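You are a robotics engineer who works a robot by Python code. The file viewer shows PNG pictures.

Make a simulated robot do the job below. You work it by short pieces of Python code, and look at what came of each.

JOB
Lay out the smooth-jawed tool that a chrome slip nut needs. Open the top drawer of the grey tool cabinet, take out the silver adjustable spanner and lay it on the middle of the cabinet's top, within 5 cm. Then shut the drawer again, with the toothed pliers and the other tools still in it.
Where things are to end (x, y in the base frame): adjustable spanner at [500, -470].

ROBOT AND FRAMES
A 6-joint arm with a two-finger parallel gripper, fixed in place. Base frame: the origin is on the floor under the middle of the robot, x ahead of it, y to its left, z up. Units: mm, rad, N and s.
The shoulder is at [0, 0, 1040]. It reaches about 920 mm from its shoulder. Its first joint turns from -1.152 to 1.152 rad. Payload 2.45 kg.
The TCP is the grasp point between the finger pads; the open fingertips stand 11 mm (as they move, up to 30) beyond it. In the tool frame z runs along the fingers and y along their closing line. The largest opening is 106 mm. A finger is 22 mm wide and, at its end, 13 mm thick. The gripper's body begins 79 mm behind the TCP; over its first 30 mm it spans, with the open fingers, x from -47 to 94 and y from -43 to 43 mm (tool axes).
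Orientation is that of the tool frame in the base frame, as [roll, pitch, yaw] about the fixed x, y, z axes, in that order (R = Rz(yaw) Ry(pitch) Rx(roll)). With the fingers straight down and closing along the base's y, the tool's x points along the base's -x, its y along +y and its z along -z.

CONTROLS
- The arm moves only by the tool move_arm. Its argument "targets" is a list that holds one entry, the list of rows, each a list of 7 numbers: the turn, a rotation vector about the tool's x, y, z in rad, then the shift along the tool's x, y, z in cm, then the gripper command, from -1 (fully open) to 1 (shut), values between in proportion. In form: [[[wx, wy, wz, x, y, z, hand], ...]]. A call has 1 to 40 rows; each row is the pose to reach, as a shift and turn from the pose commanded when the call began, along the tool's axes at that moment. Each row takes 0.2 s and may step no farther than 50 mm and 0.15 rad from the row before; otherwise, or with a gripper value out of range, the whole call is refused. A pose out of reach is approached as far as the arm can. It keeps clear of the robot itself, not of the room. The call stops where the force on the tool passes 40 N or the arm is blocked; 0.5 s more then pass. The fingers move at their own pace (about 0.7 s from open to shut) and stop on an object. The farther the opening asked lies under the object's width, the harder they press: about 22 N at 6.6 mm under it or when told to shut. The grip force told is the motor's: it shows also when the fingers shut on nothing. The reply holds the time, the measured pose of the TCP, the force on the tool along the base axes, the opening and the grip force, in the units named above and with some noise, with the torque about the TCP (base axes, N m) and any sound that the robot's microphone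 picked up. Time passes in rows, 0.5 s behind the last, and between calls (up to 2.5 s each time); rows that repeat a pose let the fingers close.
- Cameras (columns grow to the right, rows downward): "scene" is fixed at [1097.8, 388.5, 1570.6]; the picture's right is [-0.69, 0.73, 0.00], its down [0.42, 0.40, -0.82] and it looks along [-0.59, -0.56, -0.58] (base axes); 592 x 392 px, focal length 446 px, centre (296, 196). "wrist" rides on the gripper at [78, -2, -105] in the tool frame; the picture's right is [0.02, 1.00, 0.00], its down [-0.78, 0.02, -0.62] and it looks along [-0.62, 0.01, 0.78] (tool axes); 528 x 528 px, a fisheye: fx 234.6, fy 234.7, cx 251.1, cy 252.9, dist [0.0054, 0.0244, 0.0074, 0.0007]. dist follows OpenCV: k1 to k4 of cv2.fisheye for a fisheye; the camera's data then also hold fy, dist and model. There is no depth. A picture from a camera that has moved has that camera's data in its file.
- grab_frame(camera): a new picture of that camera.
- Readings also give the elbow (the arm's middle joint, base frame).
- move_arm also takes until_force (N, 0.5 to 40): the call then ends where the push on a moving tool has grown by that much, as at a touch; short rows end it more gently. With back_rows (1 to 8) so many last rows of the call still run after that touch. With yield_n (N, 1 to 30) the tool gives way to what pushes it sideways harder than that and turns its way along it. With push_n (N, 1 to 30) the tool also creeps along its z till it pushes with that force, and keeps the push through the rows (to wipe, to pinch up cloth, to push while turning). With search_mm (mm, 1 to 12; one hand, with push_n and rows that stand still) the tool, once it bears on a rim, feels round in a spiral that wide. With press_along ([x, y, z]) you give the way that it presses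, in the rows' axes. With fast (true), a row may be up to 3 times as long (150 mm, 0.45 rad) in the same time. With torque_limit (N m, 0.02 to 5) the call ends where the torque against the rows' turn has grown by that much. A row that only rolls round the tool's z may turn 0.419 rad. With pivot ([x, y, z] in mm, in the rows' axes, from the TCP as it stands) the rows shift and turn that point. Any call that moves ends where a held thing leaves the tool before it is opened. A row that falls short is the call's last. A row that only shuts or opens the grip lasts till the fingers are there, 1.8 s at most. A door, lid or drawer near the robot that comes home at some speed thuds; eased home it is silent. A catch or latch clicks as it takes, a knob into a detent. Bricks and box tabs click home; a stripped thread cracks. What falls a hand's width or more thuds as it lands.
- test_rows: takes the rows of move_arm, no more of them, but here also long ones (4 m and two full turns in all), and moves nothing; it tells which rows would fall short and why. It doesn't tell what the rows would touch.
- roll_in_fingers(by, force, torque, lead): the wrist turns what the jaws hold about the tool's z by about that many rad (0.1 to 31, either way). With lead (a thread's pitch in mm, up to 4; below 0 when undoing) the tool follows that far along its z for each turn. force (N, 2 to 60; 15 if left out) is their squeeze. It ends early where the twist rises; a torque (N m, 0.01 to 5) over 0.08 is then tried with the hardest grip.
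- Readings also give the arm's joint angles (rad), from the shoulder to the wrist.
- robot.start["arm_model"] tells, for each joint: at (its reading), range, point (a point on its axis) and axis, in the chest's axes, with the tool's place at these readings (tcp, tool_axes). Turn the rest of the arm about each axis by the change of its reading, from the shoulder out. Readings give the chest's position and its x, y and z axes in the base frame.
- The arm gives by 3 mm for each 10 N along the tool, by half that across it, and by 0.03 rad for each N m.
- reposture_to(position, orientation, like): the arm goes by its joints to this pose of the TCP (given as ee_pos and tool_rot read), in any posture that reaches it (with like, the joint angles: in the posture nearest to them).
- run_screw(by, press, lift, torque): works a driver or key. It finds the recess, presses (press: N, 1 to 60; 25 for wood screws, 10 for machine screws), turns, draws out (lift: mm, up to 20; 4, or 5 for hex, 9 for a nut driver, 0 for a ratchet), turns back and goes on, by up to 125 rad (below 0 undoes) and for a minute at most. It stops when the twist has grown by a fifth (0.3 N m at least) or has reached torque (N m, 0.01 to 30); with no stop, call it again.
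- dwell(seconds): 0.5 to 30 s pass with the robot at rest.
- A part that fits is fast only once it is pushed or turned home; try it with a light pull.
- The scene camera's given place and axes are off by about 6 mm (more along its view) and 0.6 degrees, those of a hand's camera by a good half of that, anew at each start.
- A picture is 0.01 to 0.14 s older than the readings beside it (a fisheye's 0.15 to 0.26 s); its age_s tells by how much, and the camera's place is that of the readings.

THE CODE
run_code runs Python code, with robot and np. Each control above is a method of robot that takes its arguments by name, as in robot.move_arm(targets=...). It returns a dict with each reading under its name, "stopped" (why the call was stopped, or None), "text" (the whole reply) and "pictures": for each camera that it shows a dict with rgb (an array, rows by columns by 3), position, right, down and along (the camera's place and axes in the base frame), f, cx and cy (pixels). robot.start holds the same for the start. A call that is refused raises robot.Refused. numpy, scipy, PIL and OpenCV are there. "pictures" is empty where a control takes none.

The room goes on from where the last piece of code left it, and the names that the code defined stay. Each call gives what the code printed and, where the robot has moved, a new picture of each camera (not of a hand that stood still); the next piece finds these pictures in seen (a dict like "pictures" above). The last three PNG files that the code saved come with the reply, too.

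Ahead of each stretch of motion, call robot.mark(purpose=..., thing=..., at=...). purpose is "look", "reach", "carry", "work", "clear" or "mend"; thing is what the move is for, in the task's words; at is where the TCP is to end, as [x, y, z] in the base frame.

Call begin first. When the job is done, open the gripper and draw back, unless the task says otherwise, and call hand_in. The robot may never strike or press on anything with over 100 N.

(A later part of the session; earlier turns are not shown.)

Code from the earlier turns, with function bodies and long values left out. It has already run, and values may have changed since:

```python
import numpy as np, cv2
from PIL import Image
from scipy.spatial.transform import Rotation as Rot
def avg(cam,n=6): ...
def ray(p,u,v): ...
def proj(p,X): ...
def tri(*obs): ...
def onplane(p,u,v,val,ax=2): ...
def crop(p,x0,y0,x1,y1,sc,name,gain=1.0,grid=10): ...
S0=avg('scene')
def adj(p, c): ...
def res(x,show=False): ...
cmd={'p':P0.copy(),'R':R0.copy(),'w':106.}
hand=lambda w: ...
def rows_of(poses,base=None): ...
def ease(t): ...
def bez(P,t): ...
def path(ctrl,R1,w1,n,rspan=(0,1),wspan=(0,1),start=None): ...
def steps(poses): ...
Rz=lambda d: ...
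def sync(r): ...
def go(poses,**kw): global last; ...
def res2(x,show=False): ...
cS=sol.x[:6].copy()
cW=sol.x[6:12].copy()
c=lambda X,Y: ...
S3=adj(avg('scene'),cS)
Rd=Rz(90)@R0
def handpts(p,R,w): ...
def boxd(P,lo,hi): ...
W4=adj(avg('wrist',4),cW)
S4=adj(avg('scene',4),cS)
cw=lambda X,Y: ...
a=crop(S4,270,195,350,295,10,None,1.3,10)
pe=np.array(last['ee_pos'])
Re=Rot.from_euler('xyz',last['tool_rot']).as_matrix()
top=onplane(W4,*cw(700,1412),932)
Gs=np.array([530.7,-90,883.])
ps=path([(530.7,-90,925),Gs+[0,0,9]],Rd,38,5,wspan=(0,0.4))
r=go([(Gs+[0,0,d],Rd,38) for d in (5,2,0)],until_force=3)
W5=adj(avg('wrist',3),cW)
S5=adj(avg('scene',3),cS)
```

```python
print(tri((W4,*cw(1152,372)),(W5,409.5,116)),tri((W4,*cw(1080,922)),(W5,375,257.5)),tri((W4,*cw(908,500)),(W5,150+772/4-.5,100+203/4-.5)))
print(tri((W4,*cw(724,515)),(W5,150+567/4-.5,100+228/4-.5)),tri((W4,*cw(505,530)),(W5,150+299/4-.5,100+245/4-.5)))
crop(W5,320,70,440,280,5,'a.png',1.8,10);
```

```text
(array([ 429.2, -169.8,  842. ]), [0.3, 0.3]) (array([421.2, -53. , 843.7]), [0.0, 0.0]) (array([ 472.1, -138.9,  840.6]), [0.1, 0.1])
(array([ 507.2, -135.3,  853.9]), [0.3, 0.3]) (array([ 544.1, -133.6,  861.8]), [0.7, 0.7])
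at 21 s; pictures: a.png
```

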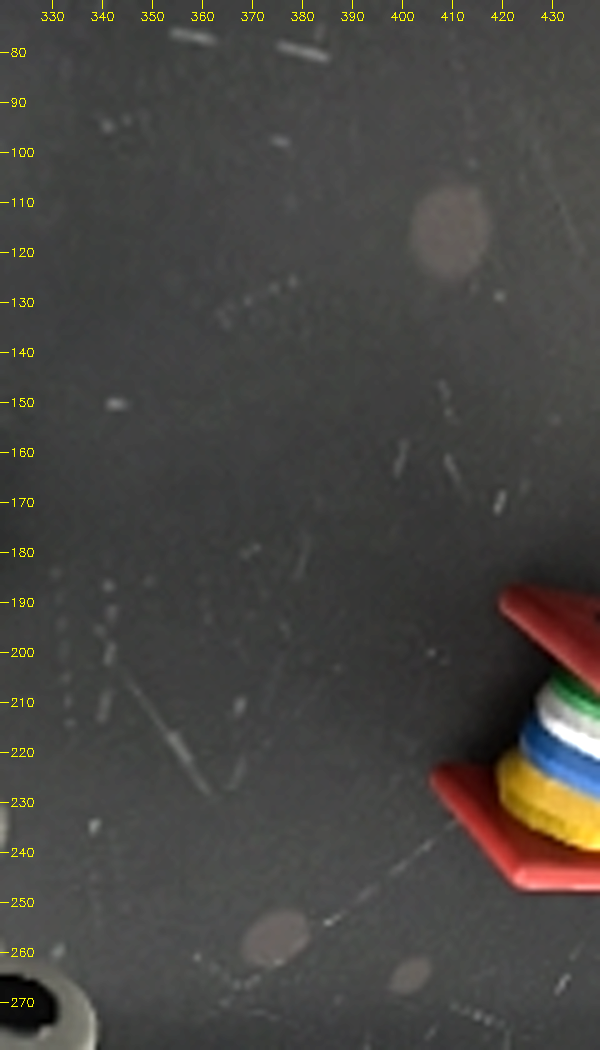

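```python
pe=np.array(last['ee_pos']);Re=Rot.from_euler('xyz',last['tool_rot']).as_matrix()
cs=lambda X,Y:np.array([265+(X-800)/10-.5,220+Y/10-.5])
offs=[]
for T,uv in [((-11,19.1,29.5),(1307,455)),((11,19.1,29.5),(1240,417)),((-12.3,31.2,-1.5),(1352,324)),((-12.3,-31.2,-1.5),(1161,468)),((-12.3,31.9,-33.3),(1361,213)),((-12.3,-31.9,-33.3),(1158,359))]:
    e=proj(S5,pe+Re@np.array(T))-cs(*uv); offs.append(e); print(T,e.round(2))
o=np.mean(offs,0)
print('far edge',onplane(S5,*(cs(1400,542)+o),521.3,0),'near edge',onplane(S5,*(cs(1385,605)+o),541.3,0))
print(tri((S3,*(np.array(c(941,464))+o)),(W5,375,257.5)),tri((S3,*(np.array(c(748,367))+o)),(W5,409.5,116)))
print(W4['position'],W5['position'])
```

```text
(-11, 19.1, 29.5) [0.14 1.98]
(11, 19.1, 29.5) [-0.52  1.25]
(-12.3, 31.2, -1.5) [-0.04  2.36]
(-12.3, -31.2, -1.5) [0.42 2.44]
(-12.3, 31.9, -33.3) [-0.27  2.4 ]
(-12.3, -31.9, -33.3) [0.62 2.45]
far edge [521.3 -45.3 856.8] near edge [541.3 -33.3 860.8]
(array([422.7, -55.2, 846.7]), [0.6, 0.6]) (array([ 429.7, -169.8,  844.6]), [1.1, 1.1])
[ 525.14724336 -170.21515963 1059.66853515] [ 529.5469339  -170.91141019  986.36661486]
at 21 s; pictures: none, as the robot has not moved
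```

```python
Gs=np.array([530.9,-90,875.8])
robot.mark(purpose='reach',thing='adjustable spanner',at=Gs.tolist())
r=go([(Gs+[0,0,d],Rd,38) for d in (4,1.5,0)],until_force=3)
if not r['stopped']:
    r=go([(Gs,Rd,0)])
```

```text
clock: 21.8
ee_pos: [531.2, -91.4, 882.6]
tool_rot: [-3.14, 0.011, -1.572]
contact_force: [-0.2, -0.5, 0.6]
moment: [0.0, 0.07, -0.03]
width: 38.2
finger_force: 0.0
joint angles: [0.175, 0.716, 0.0, 2.192, 0.01, 1.569, -1.744]
elbow: [202.6, -34.9, 1274.3]
joints allow a turn about the tool's z of: [4.712, -1.222]
chest position: [0.1, -0.9, 1041.2]
chest axes: [[1.0, 0.0, 0.0], [0.0, 1.0, 0.0], [0.0, 0.0, 1.0]]
stopped in row 3: the force on the tool changed by as much as was asked; the commanded pose now lies on the row's line, as far along as the tool got
at 22 s; pictures: scene, wrist
```

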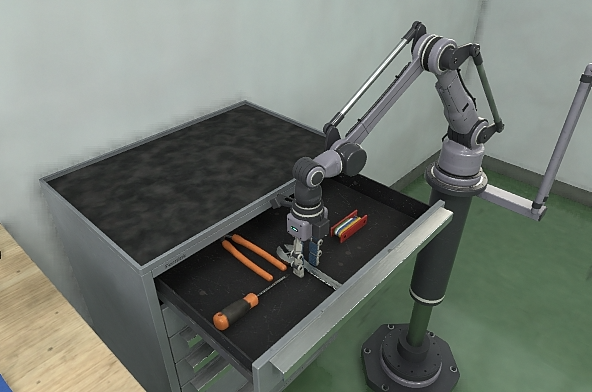

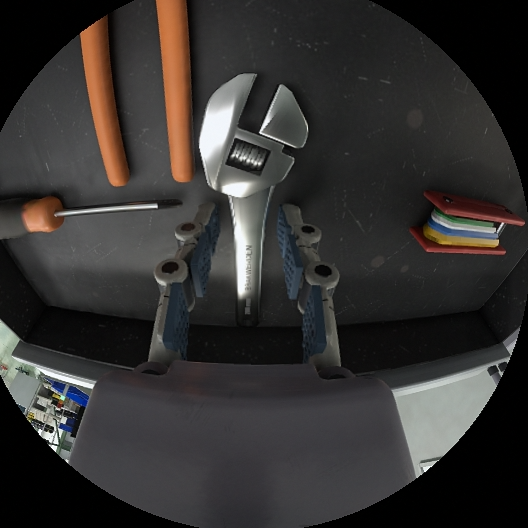

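```python
g=robot.grab_frame(camera='wrist'); print(g['text']); print({k:v for k,v in g['pictures']['wrist'].items() if k!='rgb'})
W6=adj(avg('wrist',4),cW); S6=adj(avg('scene',4),cS); print(W5['position'],W6['position'])
Image.fromarray(np.hstack([crop(W6,150,100,350,300,4,None,1.2,20),crop(S6,265,220,345,300,10,None,1.3,20)])).save('a.png')
```

```text
taken
{'position': array([ 534. , -170.3,  984.8]), 'right': array([-0.9998, -0.0206, -0.0035]), 'down': array([-0.0182,  0.776 ,  0.6305]), 'along': array([-0.0103,  0.6304, -0.7762]), 'f': 234.6, 'cx': 251.1, 'cy': 252.9, 'fy': 234.7, 'dist': array([0.0054, 0.0244, 0.0074, 0.0007]), 'model': 'fisheye', 'age_s': 0.214}
[ 529.5469339  -170.91141019  986.36661486] [ 531.24601169 -170.80942742  984.26977444]
at 22 s; pictures: a.png
```

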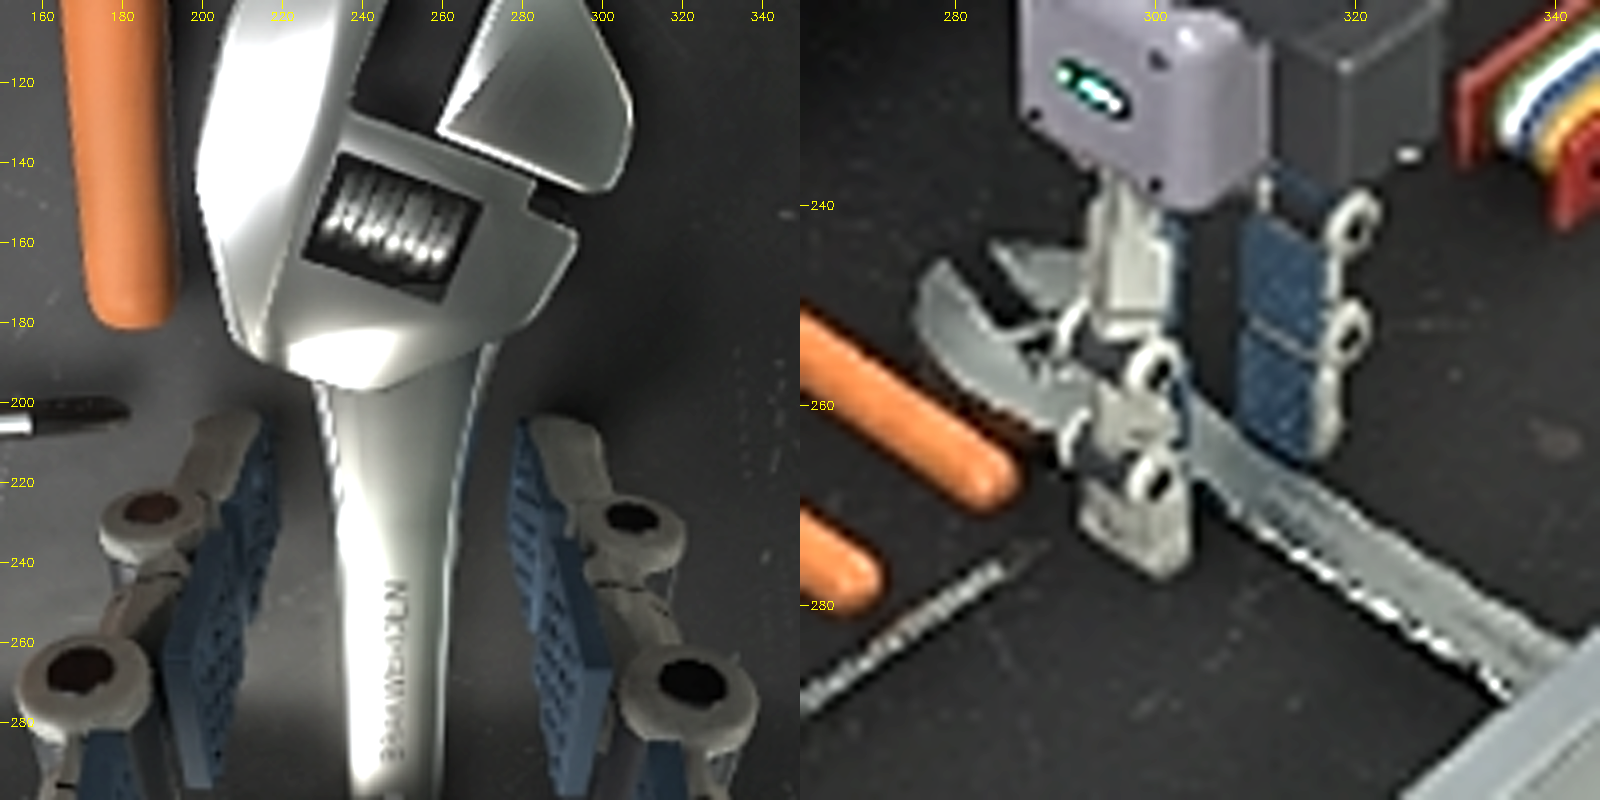

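```python
cmd.update(p=np.array([530.9,-90,882.0]),R=Rd,w=38)
Gs=cmd['p']+[0,0,1.0]
robot.mark(purpose='reach',thing='adjustable spanner',at=Gs.tolist())
r=go([(Gs,Rd,32),(Gs,Rd,0)])
W6=adj(avg('wrist',3),cW); S6=adj(avg('scene',3),cS)
Image.fromarray(np.hstack([crop(W6,150,100,350,300,4,None,1.2,20),crop(S6,265,220,345,300,10,None,1.3,20)])).save('a.png')
Image.fromarray(np.hstack([crop(S0,30,160,90,200,13,None,1.5,10),crop(S0,215,90,275,130,13,None,1.5,10)])).save('b.png')
```

```text
clock: 22.4
ee_pos: [531.5, -90.6, 883.0]
tool_rot: [-3.138, 0.011, -1.572]
contact_force: [-0.4, 0.4, 0.4]
moment: [-0.02, -0.02, -0.02]
width: 24.6
finger_force: 21.7
joint angles: [0.173, 0.717, 0.0, 2.189, 0.01, 1.569, -1.744]
elbow: [202.2, -37.0, 1277.0]
joints allow a turn about the tool's z of: [4.712, -1.222]
chest position: [0.1, -0.9, 1041.2]
chest axes: [[1.0, 0.0, 0.0], [0.0, 1.0, 0.0], [0.0, 0.0, 1.0]]
at 22 s; pictures: scene, wrist, a.png, b.png
```

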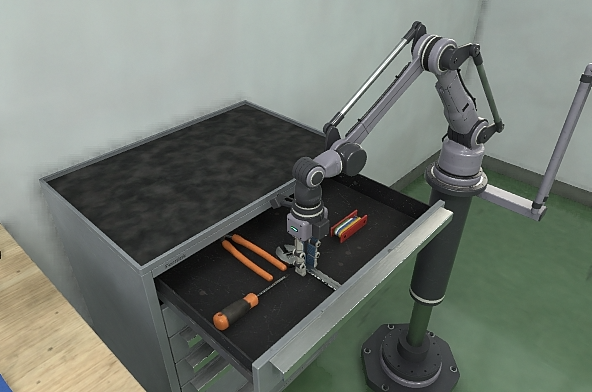

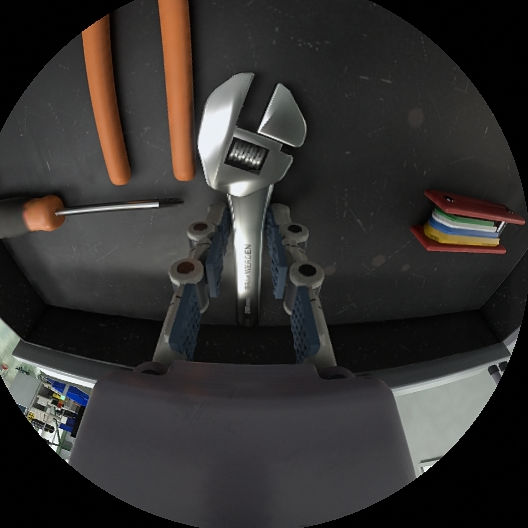

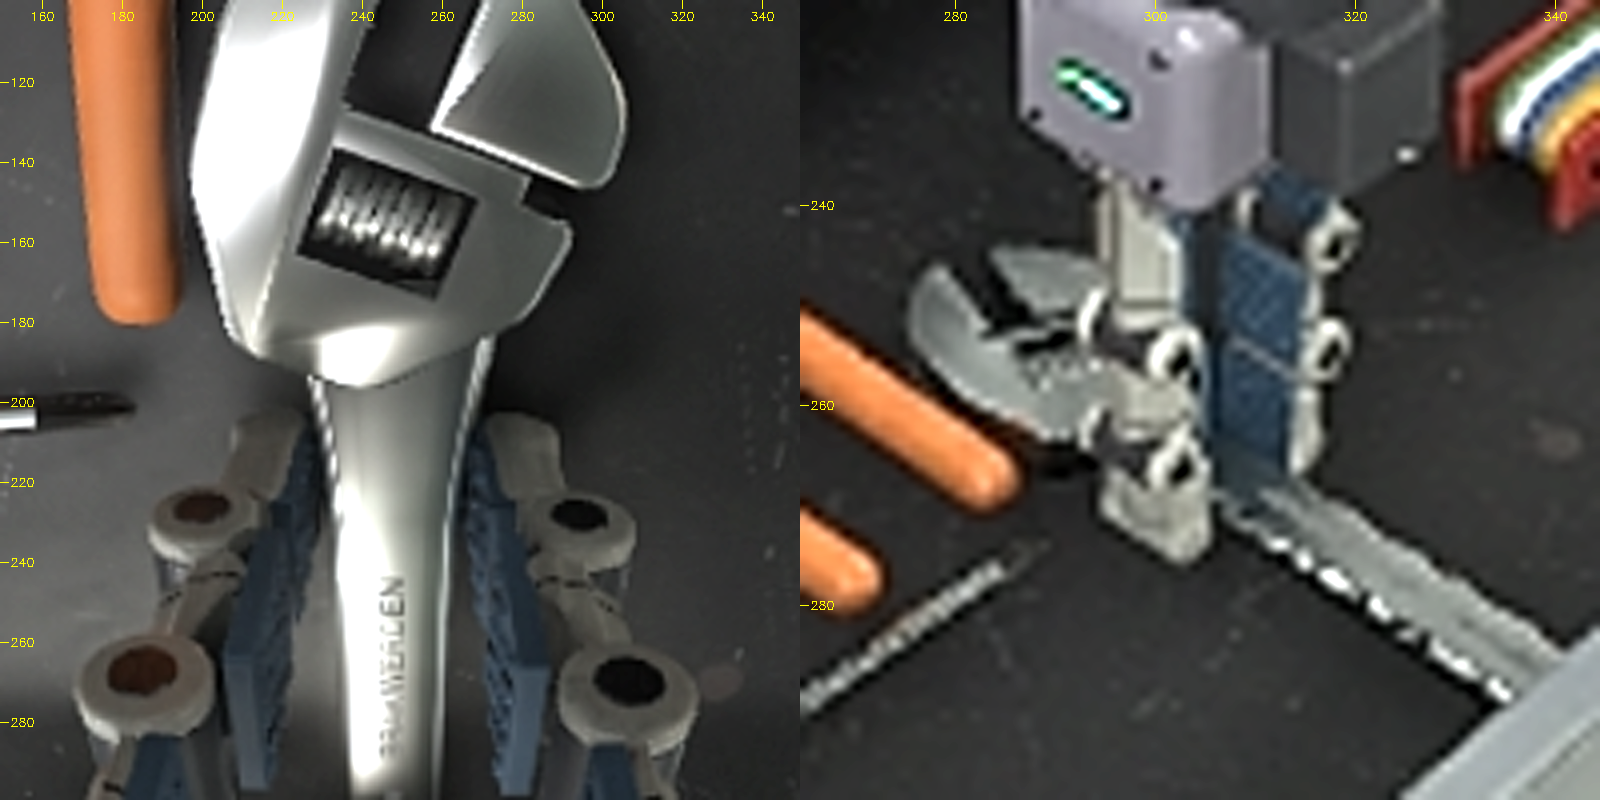

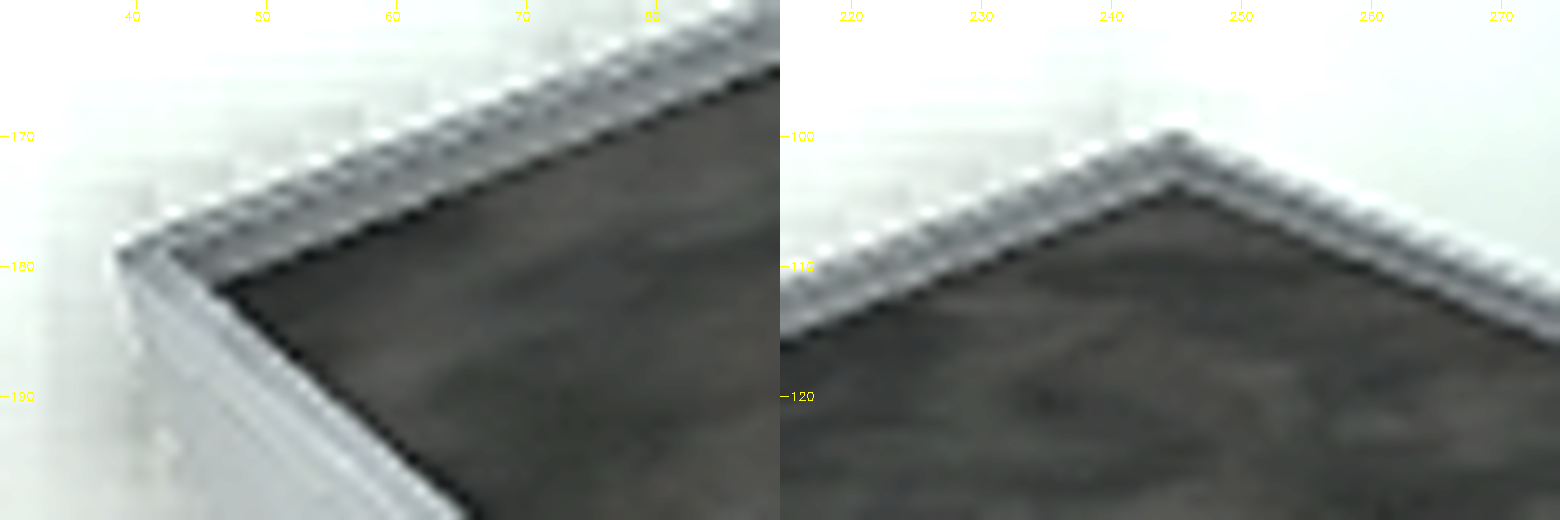

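```python
robot.mark(purpose='carry',thing='adjustable spanner',at=[500,-472,991])
r=go(path([Gs+[0,0,45]],Rd,0,5))
W7=adj(avg('wrist',3),cW); S7=adj(avg('scene',3),cS)
Image.fromarray(np.hstack([crop(W7,150,100,350,300,4,None,1.2,20),crop(S7,265,210,345,290,10,None,1.3,20)])).save('a.png')
```

```text
clock: 23.9
ee_pos: [532.7, -89.5, 926.6]
tool_rot: [-3.138, 0.011, -1.572]
contact_force: [0.0, 0.1, -2.1]
moment: [0.02, 0.02, 0.02]
width: 24.6
finger_force: 22.4
joint angles: [0.173, 0.639, 0.0, 2.07, 0.01, 1.569, -1.742]
elbow: [182.2, -31.4, 1291.5]
joints allow a turn about the tool's z of: [4.712, -1.222]
chest position: [0.1, -0.9, 1041.2]
chest axes: [[1.0, 0.0, 0.0], [0.0, 1.0, 0.0], [0.0, 0.0, 1.0]]
at 24 s; pictures: scene, wrist, a.png
```

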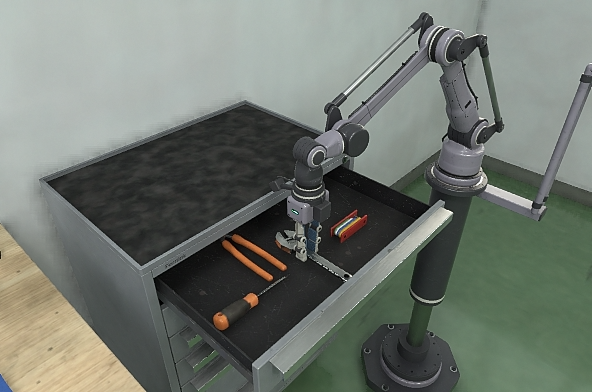

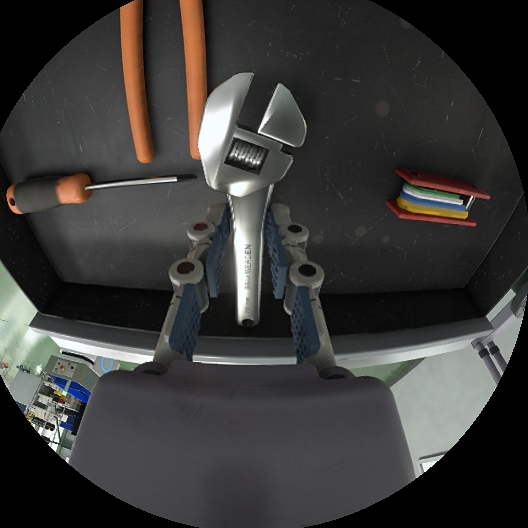

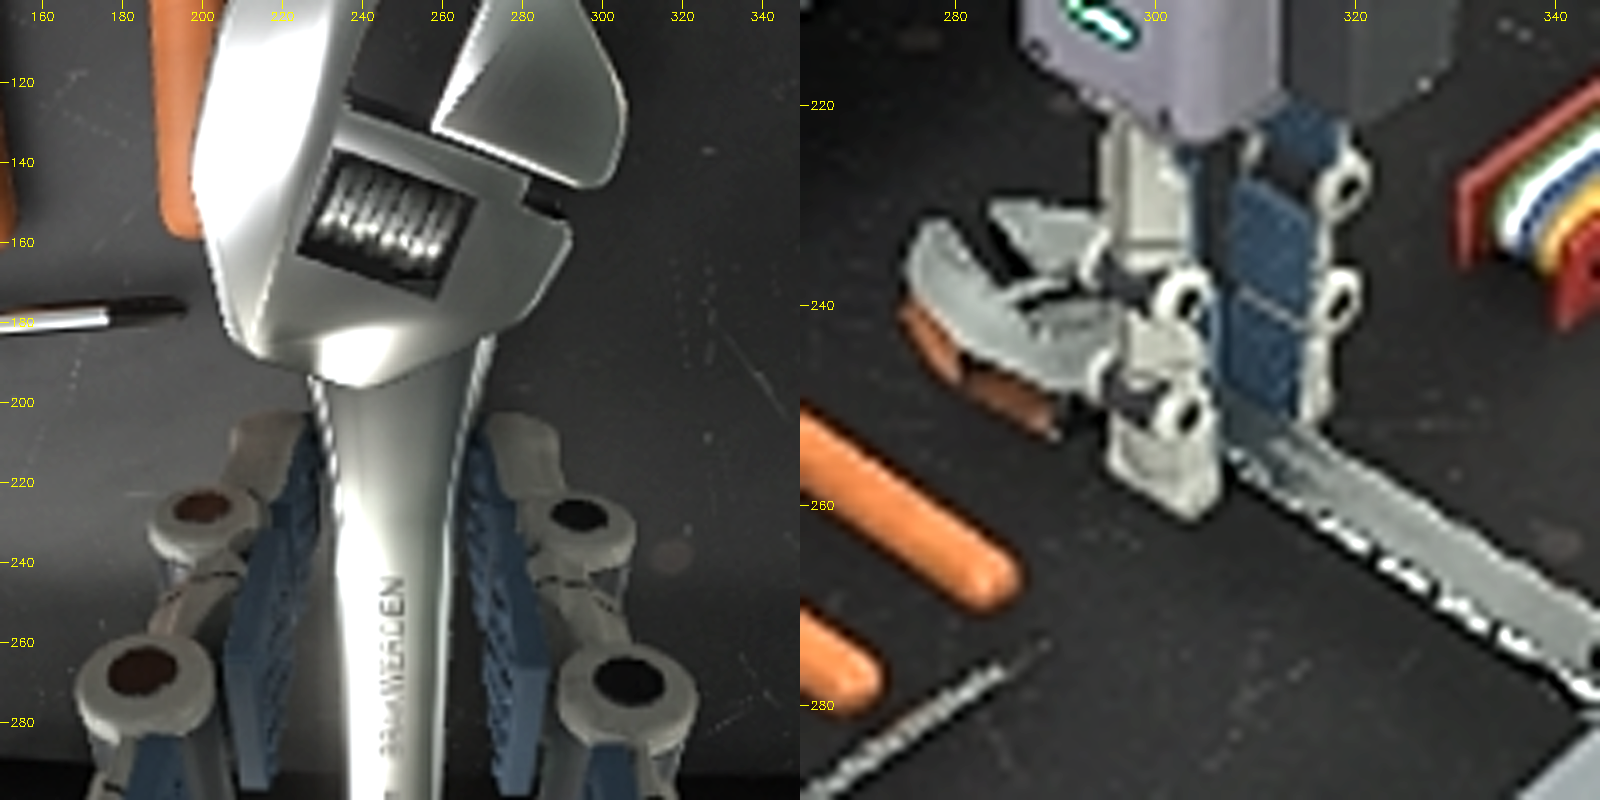

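```python
A=np.array([500,-473,1003.])
ps=path([(531,-88,1090),(528,-110,1075),(500,-473,1075),A],Rd,0,20); print(steps(ps))
sp=np.array([[0,y,-32] for y in range(-95,121,5)])
print('clear',min(boxd(p+sp,(160,-250,0),(840,-237,970)) for p,_,_ in ps))
assert min(boxd(p+sp,(160,-250,0),(840,-237,970)) for p,_,_ in ps)>22
robot.mark(purpose='carry',thing='adjustable spanner',at=[500,-473,991])
r=go(ps)
assert not r['stopped']
r=go([(A-[0,0,d],Rd,0) for d in (3,6,8,10,12,14,16,18,20,22,24)],until_force=2.5)
```

```text
(np.float64(48.2), 0.0)
clear 43.399769687138765
NOT MOVED would fall short: row 15, 16, 17, 18, 19, 20 (row 15: the arm is stretched; short by 18.0 mm and 0.0 rad; no clear posture reaches the last pose from here; it does with the tool turned by [0.0, -0.524, 0.0] rad about the base axes)
Traceback (most recent call last):
  File "code25", line 8, in <module>
    r=go(ps)
  File "code8", line 8, in go
    print('NOT MOVED',t['text']); raise SystemError('short')
                                  ^^^^^^^^^^^^^^^^^^^^^^^^^^
SystemError: short
at 24 s; pictures: scene, wrist
```

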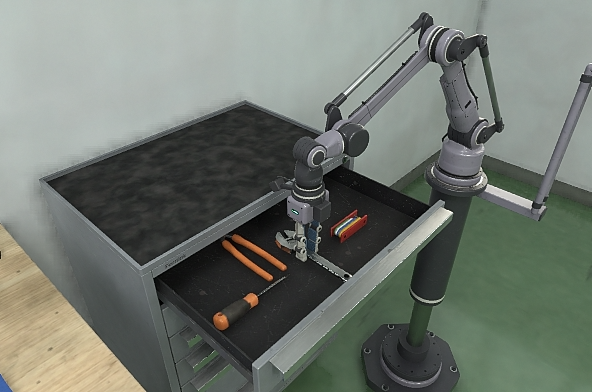

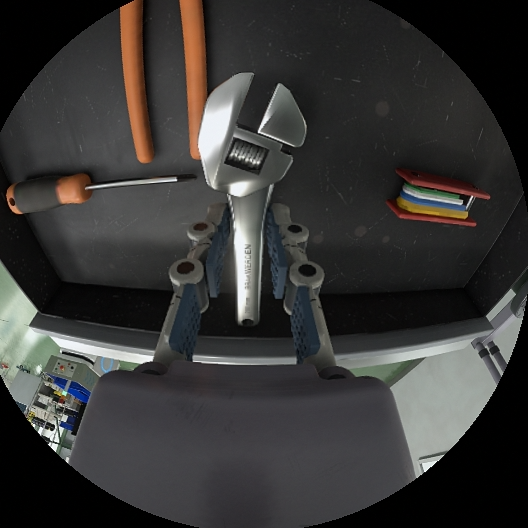

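```python
T=np.array([500,-470,0.]); er=T/np.linalg.norm(T)
def ok(p,R): return 'would fall short' not in robot.test_rows(targets=[rows_of([(np.array([520,-200,1040.]),R,0),(p,R,0)])])['text']
def Rp(yaw,tilt): return Rz(yaw)@Rot.from_euler('y',-tilt,degrees=True).as_matrix()@Rd
for yaw,tilt in [(0,0),(-43,5),(-43,8),(-25,8),(0,8)]:
    out=[]
    for z in (990,1005,1025):
        lo,hi=-10,80
        while hi-lo>2:
            m=(lo+hi)/2
            if ok(T-er*m+[0,0,z],Rp(yaw,tilt)): hi=m
            else: lo=m
        out.append(round(hi))
    print(yaw,tilt,Rp(yaw,tilt)[:,2].round(2),out)
```

```text
0 0 [-0.  0. -1.] [12, 17, 22]
-43 5 [ 0.06 -0.06 -1.  ] [-7, -3, 4]
-43 8 [ 0.1  -0.09 -0.99] [-9, -9, -7]
-25 8 [ 0.13 -0.06 -0.99] [-9, -9, -7]
0 8 [ 0.14  0.   -0.99] [-9, -7, 0]
at 24 s; pictures: scene, wrist
```

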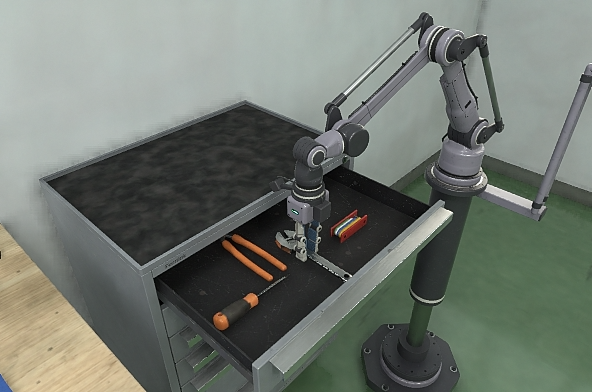

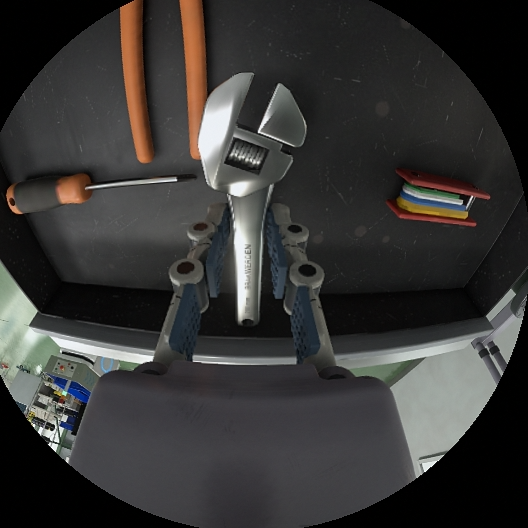

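```python
Rl=Rp(-43,5); A=T-er*8+[0,0,1004.]
ps=path([(531,-88,1085),(528,-110,1070),T-er*22+[0,0,1068],A],Rl,0,21,rspan=(0.15,0.9)); print(steps(ps),A)
sp=np.array([[x,y,32] for x in range(-120,96,5) for y in(-25,25)])
cl=min(boxd(p+sp@R.T,(160,-250,0),(840,-237,970)) for p,R,_ in ps); print(cl); assert cl>22
robot.mark(purpose='carry',thing='adjustable spanner',at=[A[0],A[1],992])
r=go(ps)
assert not r['stopped']
r=go([(A-[0,0,d],Rl,0) for d in (3,6,8,10,12,14,16,18,20,22,24)],until_force=2.5)
W8=adj(avg('wrist',3),cW); S8=adj(avg('scene',3),cS)
Image.fromarray(np.hstack([crop(W8,150,100,350,300,4,None,1.2,20),crop(S8,150,125,250,225,8,None,1.3,20)])).save('a.png')
```

```text
(np.float64(44.5), 0.072) [ 494.17097865 -464.52071993 1004.        ]
40.83039178987089
clock: 28.3
ee_pos: [495.6, -466.9, 998.6]
tool_rot: [-3.058, 0.01, -2.319]
contact_force: [0.4, -0.7, -2.4]
moment: [0.0, -0.01, -0.02]
width: 24.6
finger_force: 21.7
joint angles: [0.759, 1.084, 0.0, 1.438, 0.01, 1.487, -1.58]
elbow: [199.9, -190.3, 1186.1]
joints allow a turn about the tool's z of: [4.538, -1.396]
chest position: [0.1, -0.9, 1041.2]
chest axes: [[1.0, 0.0, 0.0], [0.0, 1.0, 0.0], [0.0, 0.0, 1.0]]
clock: 29.9
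ee_pos: [495.3, -466.7, 991.4]
tool_rot: [-3.058, 0.01, -2.319]
contact_force: [1.1, 0.0, -2.4]
moment: [0.01, 0.03, -0.03]
width: 24.6
finger_force: 22.3
joint angles: [0.759, 1.073, 0.0, 1.473, 0.01, 1.487, -1.581]
elbow: [196.8, -189.6, 1187.8]
joints allow a turn about the tool's z of: [4.538, -1.396]
chest position: [0.1, -0.9, 1041.2]
chest axes: [[1.0, 0.0, 0.0], [0.0, 1.0, 0.0], [0.0, 0.0, 1.0]]
stopped in row 5: the force on the tool changed by as much as was asked; the commanded pose now lies on the row's line, as far along as the tool got
at 30 s; pictures: scene, wrist, a.png
```

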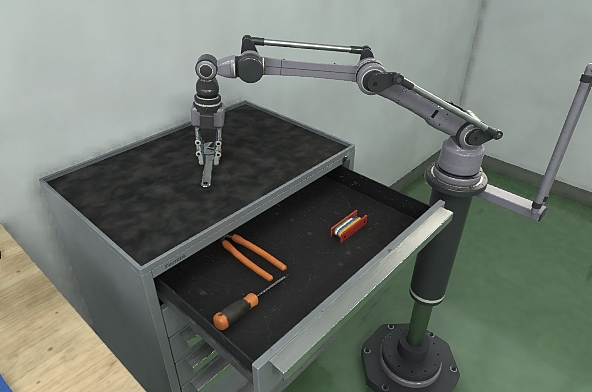

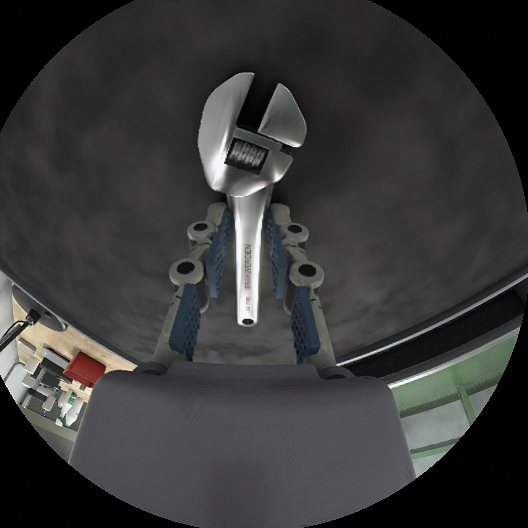

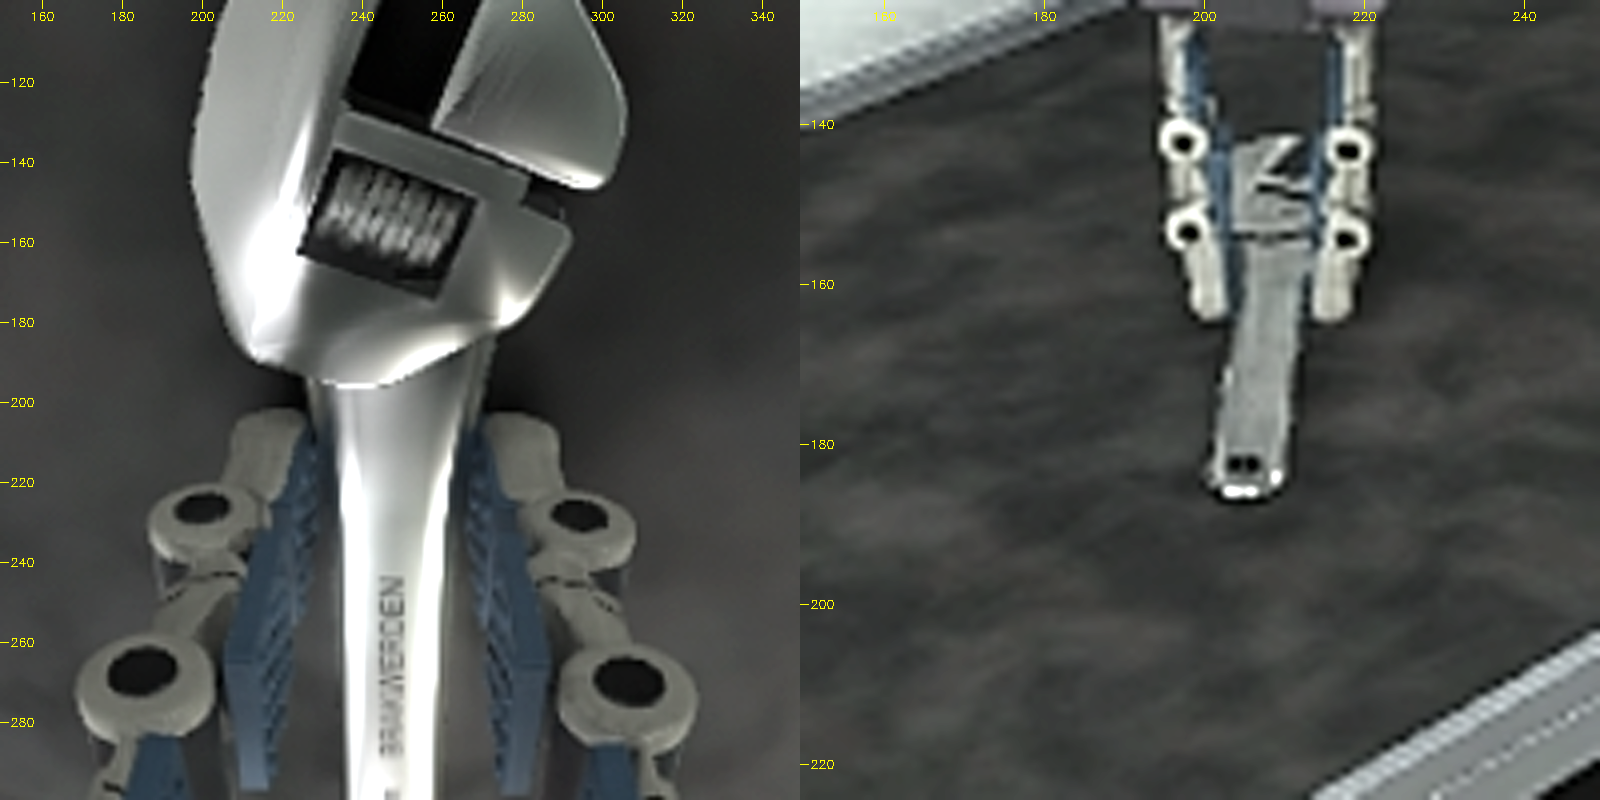

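```python
W8=adj(avg('wrist',6),cW); S8=adj(avg('scene',6),cS)
pe=np.array(last['ee_pos']);Re=Rot.from_euler('xyz',last['tool_rot']).as_matrix()
c8=lambda X,Y:np.array([150+(X-800)/8-.5,125+Y/8-.5])
offs=[proj(S8,pe+Re@np.array(Tt))-c8(*uv) for Tt,uv in [((-12.3,24.5,-2),(1347,240)),((-12.3,-24.5,-2),(1188,232)),((-12.3,25.2,-33.8),(1349,150)),((-12.3,-25.2,-33.8),(1183,143))]]
o=np.mean(offs,0); print(np.round(offs,2))
from scipy.ndimage import map_coordinates as mc, gaussian_filter as gf
gS=S8['rgb'].mean(2); gW=gf(W8['rgb'].mean(2),1.5)
et=np.array([er[1],-er[0],0])
for side in (-1,1):
    out=[]
    for z in range(940,976,3):
        Xs=[[T+er*side*a+et*b+[0,0,z] for a in range(55,150,3)] for b in range(-10,130,3)]
        uS=np.array([[proj(S8,X)-o for X in row] for row in Xs]); uW=np.array([[proj(W8,X) for X in row] for row in Xs])
        a=mc(gS,[uS[...,1],uS[...,0]],order=1); b=mc(gW,[uW[...,1],uW[...,0]],order=1)
        a=gf(a,.7)-gf(a,5); b=gf(b,.7)-gf(b,5); out.append((z,round(float(np.corrcoef(a.ravel(),b.ravel())[0,1]),2)))
    print(side,out)
```

```text
[[-2.21  0.56]
 [-1.89  0.84]
 [-2.32  0.75]
 [-1.99  0.81]]
-1 [(940, 0.02), (943, 0.05), (946, 0.11), (949, 0.19), (952, 0.23), (955, 0.26), (958, 0.25), (961, 0.13), (964, -0.03), (967, -0.13), (970, -0.13), (973, -0.09)]
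1 [(940, -0.25), (943, -0.24), (946, -0.19), (949, -0.06), (952, 0.14), (955, 0.34), (958, 0.47), (961, 0.45), (964, 0.35), (967, 0.27), (970, 0.26), (973, 0.2)]
at 30 s; pictures: none, as the robot has not moved
```

```python
cmd.update(p=np.array([A[0],A[1],993.]),R=Rl,w=0)
p0=cmd['p'].copy()
ps=[(p0,Rl,42),(p0+[0,0,8]-er*1,Rl,42),(p0+[0,0,25]-er*3,Rl,42),(p0+[0,0,42]-er*9,Rl,42)]
robot.mark(purpose='clear',thing='adjustable spanner',at=ps[-1][0].tolist())
r=go(ps)
S9=adj(avg('scene',4),cS)
crop(S9,150,110,270,220,8,'a.png',1.3,20);
```

```text
clock: 31.9
ee_pos: [489.6, -459.8, 1035.8]
tool_rot: [-3.058, 0.01, -2.319]
contact_force: [-0.1, -0.8, 0.3]
moment: [-0.05, -0.01, 0.02]
width: 41.9
finger_force: 0.0
joint angles: [0.759, 1.068, 0.0, 1.326, 0.01, 1.487, -1.58]
elbow: [200.2, -188.2, 1189.7]
joints allow a turn about the tool's z of: [4.538, -1.396]
chest position: [0.1, -0.9, 1041.2]
chest axes: [[1.0, 0.0, 0.0], [0.0, 1.0, 0.0], [0.0, 0.0, 1.0]]
at 32 s; pictures: scene, wrist, a.png
```

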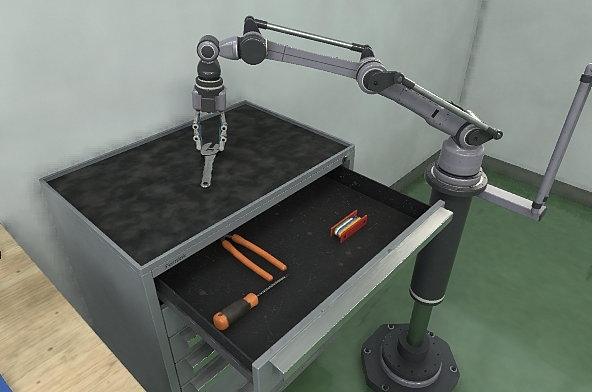

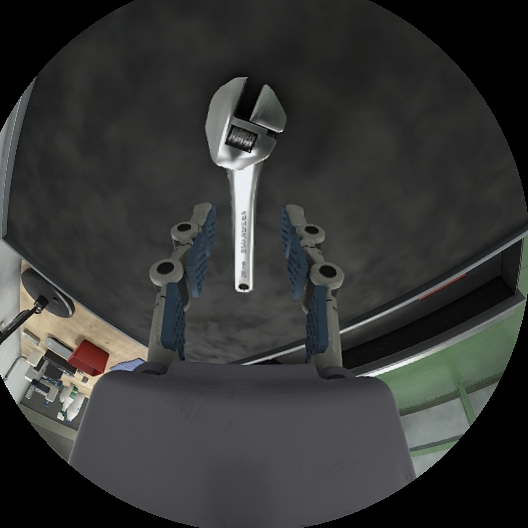

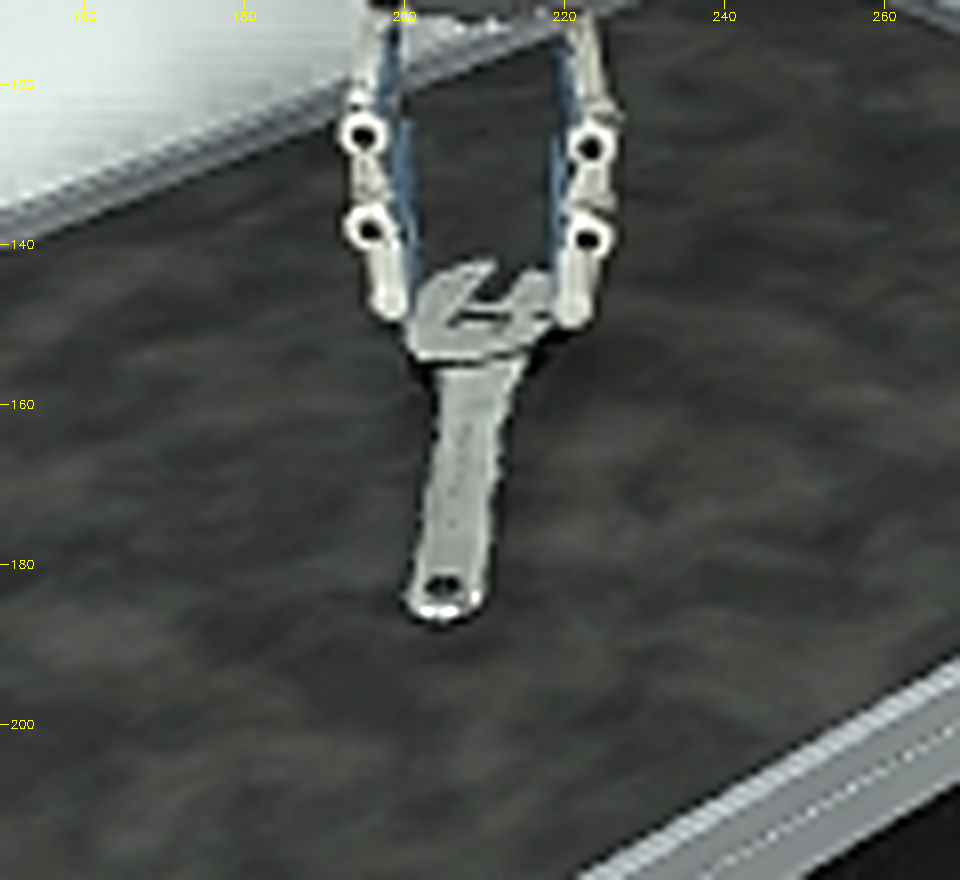

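```python
print('spanner ends',onplane(S9,210,143,968),onplane(S9,204.5,186,966))
B=np.array([500,122,936.])
ps=path([(480,-400,1070),(500,120,1070),(500,135,1060),B],Rd,42,24,rspan=(0.05,0.8)); print(steps(ps))
cl=min(min(boxd(handpts(*q),(200,40,905),(800,90,933)),boxd(handpts(*q),(160,-700,0),(840,-237,976))) for q in ps); print(cl); assert cl>15
robot.mark(purpose='reach',thing='top drawer handle',at=B.tolist())
if steps(ps)[0]<49.5: r=go(ps)
```

```text
spanner ends [ 428.7 -538.4  968. ] [ 572.1 -381.2  966. ]
(np.float64(59.7), 0.063)
19.999999999999986
at 32 s; pictures: none, as the robot has not moved
```

```python
def trap(t,a=0.25):
    t=np.clip(t,0,1); v=1/(1-a)
    return v*t*t/(2*a) if t<a else (1-v*(1-t)**2/(2*a) if t>1-a else v*(t-a/2))
def upath(ctrl,R1,w1,n,rspan=(0,1),a=0.3):
    C=np.array([bez([cmd['p']]+list(ctrl),t) for t in np.linspace(0,1,400)]); s=np.r_[0,np.cumsum(np.linalg.norm(np.diff(C,axis=0),axis=1))]
    base=path(ctrl,R1,w1,n,rspan)
    return [(np.array([np.interp(trap((i+1)/n,a)*s[-1],s,C[:,k]) for k in range(3)]),R,w) for i,(_,R,w) in enumerate(base)]
ps=upath([(480,-400,1060),(500,125,1060),(500,140,1055),B],Rd,42,22,rspan=(0.05,0.8)); print(steps(ps))
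cl=min(min(boxd(handpts(*q),(200,40,905),(800,90,933)),boxd(handpts(*q),(160,-700,0),(840,-237,976))) for q in ps); print(cl,[q[0].round() for q in ps[-7:]]); assert cl>15
robot.mark(purpose='reach',thing='top drawer handle',at=B.tolist())
r=go(ps)
```

```text
(np.float64(42.7), 0.069)
19.999999999999986 [array([ 498.,   80., 1030.]), array([ 499.,  111., 1013.]), array([500., 124., 987.]), array([500., 125., 965.]), array([500., 124., 949.]), array([500., 122., 939.]), array([500., 122., 936.])]
clock: 36.6
ee_pos: [500.2, 120.3, 940.9]
tool_rot: [-3.14, 0.011, -1.57]
contact_force: [-0.4, -0.1, 0.9]
moment: [0.01, -0.02, 0.01]
width: 41.9
finger_force: 0.0
joint angles: [-0.232, 0.545, 0.0, 2.075, 0.01, 1.567, -1.34]
elbow: [157.4, 35.7, 1308.1]
joints allow a turn about the tool's z of: [4.363, -1.571]
chest position: [0.1, -0.9, 1041.2]
chest axes: [[1.0, 0.0, 0.0], [0.0, 1.0, 0.0], [0.0, 0.0, 1.0]]
at 37 s; pictures: scene, wrist
```

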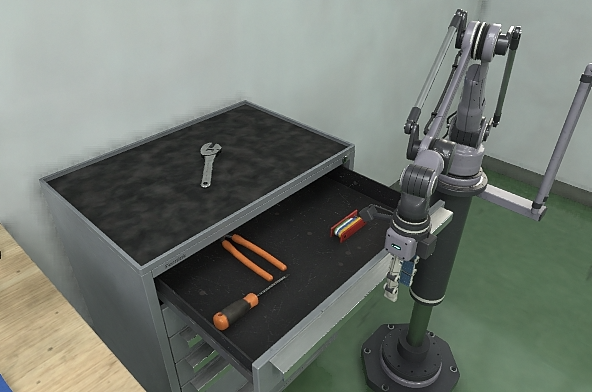

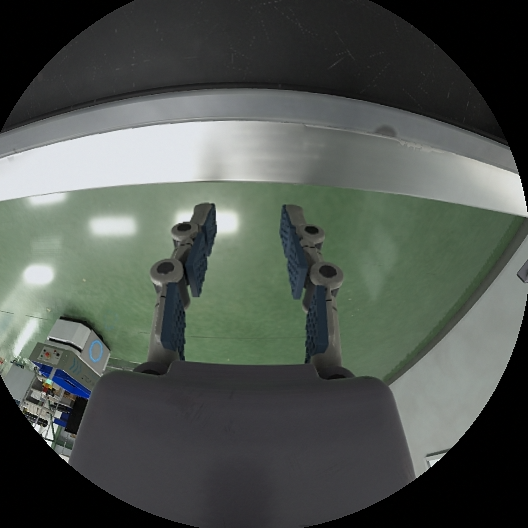

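```python
Wb=adj(seen['wrist'],cW); print('lip',onplane(Wb,250,181,928))
E=np.array([500,-178,936.])
robot.mark(purpose='work',thing='top drawer',at=[500,-194,936])
r=go(path([E],Rd,42,22))
assert not r['stopped']
r=go([(E-[0,d,0],Rd,42) for d in (3,6,9,11,13,15,17,19,21,23,25,27)],until_force=12)
S10=avg('scene',6); W10=adj(avg('wrist',4),cW)
Image.fromarray(np.vstack([np.hstack([crop(S,130,255,210,315,10,None,1.3),crop(S,300,140,380,200,10,None,1.3)]) for S in (S0,S10)])).save('a.png')
```

```text
lip [499.4  86.8 928. ]
clock: 41.3
ee_pos: [501.3, -178.3, 936.7]
tool_rot: [-3.14, 0.011, -1.57]
contact_force: [1.2, 2.2, 0.4]
moment: [0.01, 0.03, 0.0]
width: 41.9
finger_force: 0.0
joint angles: [0.347, 0.606, 0.0, 2.053, 0.01, 1.573, -1.918]
elbow: [168.2, -63.3, 1298.4]
joints allow a turn about the tool's z of: [4.887, -1.047]
chest position: [0.1, -0.9, 1041.2]
chest axes: [[1.0, 0.0, 0.0], [0.0, 1.0, 0.0], [0.0, 0.0, 1.0]]
clock: 43.9
ee_pos: [501.8, -193.2, 935.9]
tool_rot: [-3.136, 0.015, -1.571]
contact_force: [-0.1, 1.7, -1.0]
moment: [0.0, -0.01, -0.01]
width: 41.9
finger_force: 0.0
joint angles: [0.375, 0.62, 0.0, 2.044, 0.016, 1.573, -1.946]
elbow: [167.4, -66.9, 1294.5]
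joints allow a turn about the tool's z of: [4.887, -1.047]
chest position: [0.1, -0.9, 1041.2]
chest axes: [[1.0, 0.0, 0.0], [0.0, 1.0, 0.0], [0.0, 0.0, 1.0]]
heard: click
stopped in row 10: the force on the tool changed by as much as was asked; the commanded pose now lies on the row's line, as far along as the tool got
at 44 s; pictures: scene, wrist, a.png
```

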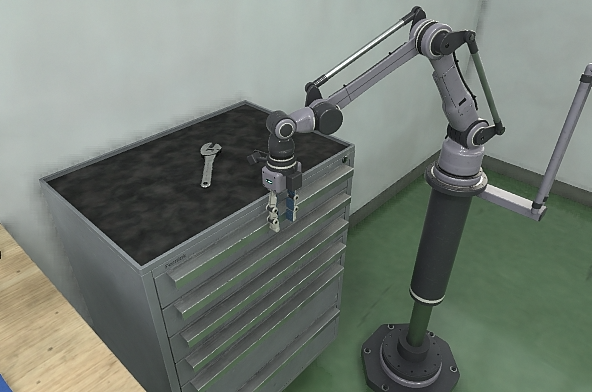

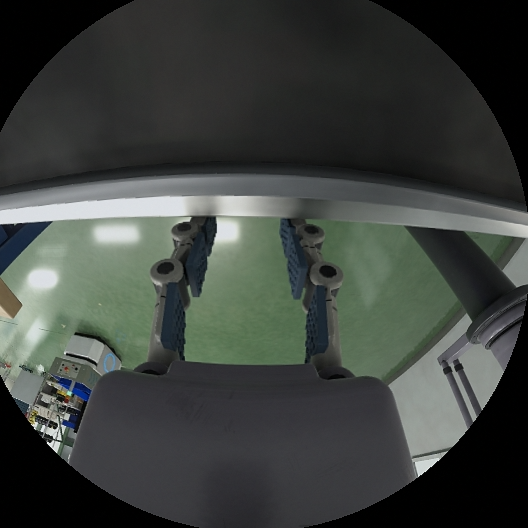

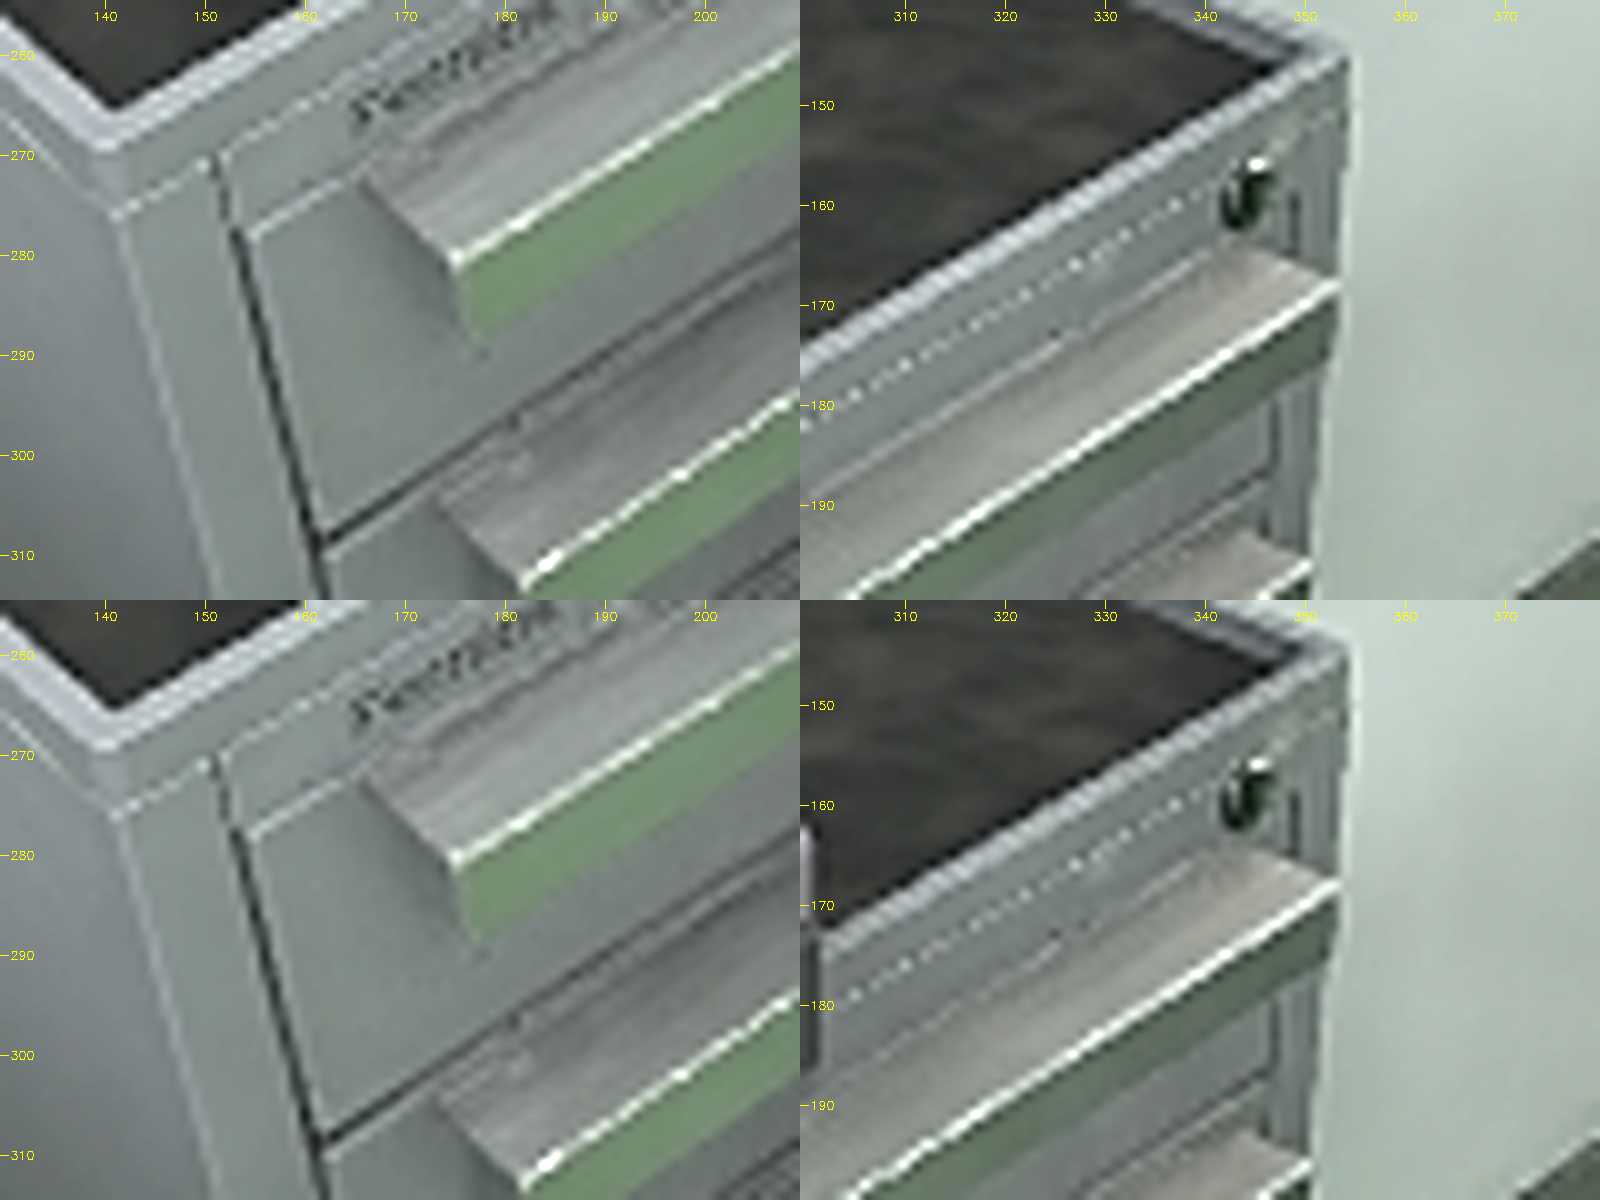

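```python
F=np.array([470,-90,1080.])
ps=path([cmd['p']+[0,70,5],F],Rd,106,9,wspan=(0.25,0.9)); print(steps(ps))
robot.mark(purpose='clear',thing='top drawer',at=F.tolist())
r=go(ps)
S11r=avg('scene',6); S11=adj(S11r,cS)
d=np.abs(S11r['rgb'].astype(float)-S0['rgb']).mean(2); print('drawer front diff',d[262:312,150:230].mean().round(2))
a=crop(S11,30,80,380,330,4,None,1.2,50)
for k in range(36):
    u=(proj(S11,[500+50*np.cos(k*np.pi/18),-470+50*np.sin(k*np.pi/18),965])-[30,80]+.5)*4; cv2.circle(a,(int(u[0]),int(u[1])),2,(255,0,0),-1)
Image.fromarray(a).save('a.png')
```

```text
(np.float64(33.6), 0.003)
clock: 46.0
ee_pos: [470.4, -90.9, 1080.4]
tool_rot: [3.138, -0.003, -1.571]
contact_force: [-0.2, 0.5, 0.5]
moment: [-0.02, -0.01, -0.01]
width: 106.0
finger_force: 0.1
joint angles: [0.188, 0.304, 0.0, 1.679, -0.005, 1.573, -1.759]
elbow: [91.0, -19.1, 1341.1]
joints allow a turn about the tool's z of: [4.712, -1.222]
chest position: [0.1, -0.9, 1041.2]
chest axes: [[1.0, 0.0, 0.0], [0.0, 1.0, 0.0], [0.0, 0.0, 1.0]]
drawer front diff 0.53
at 46 s; pictures: scene, wrist, a.png
```

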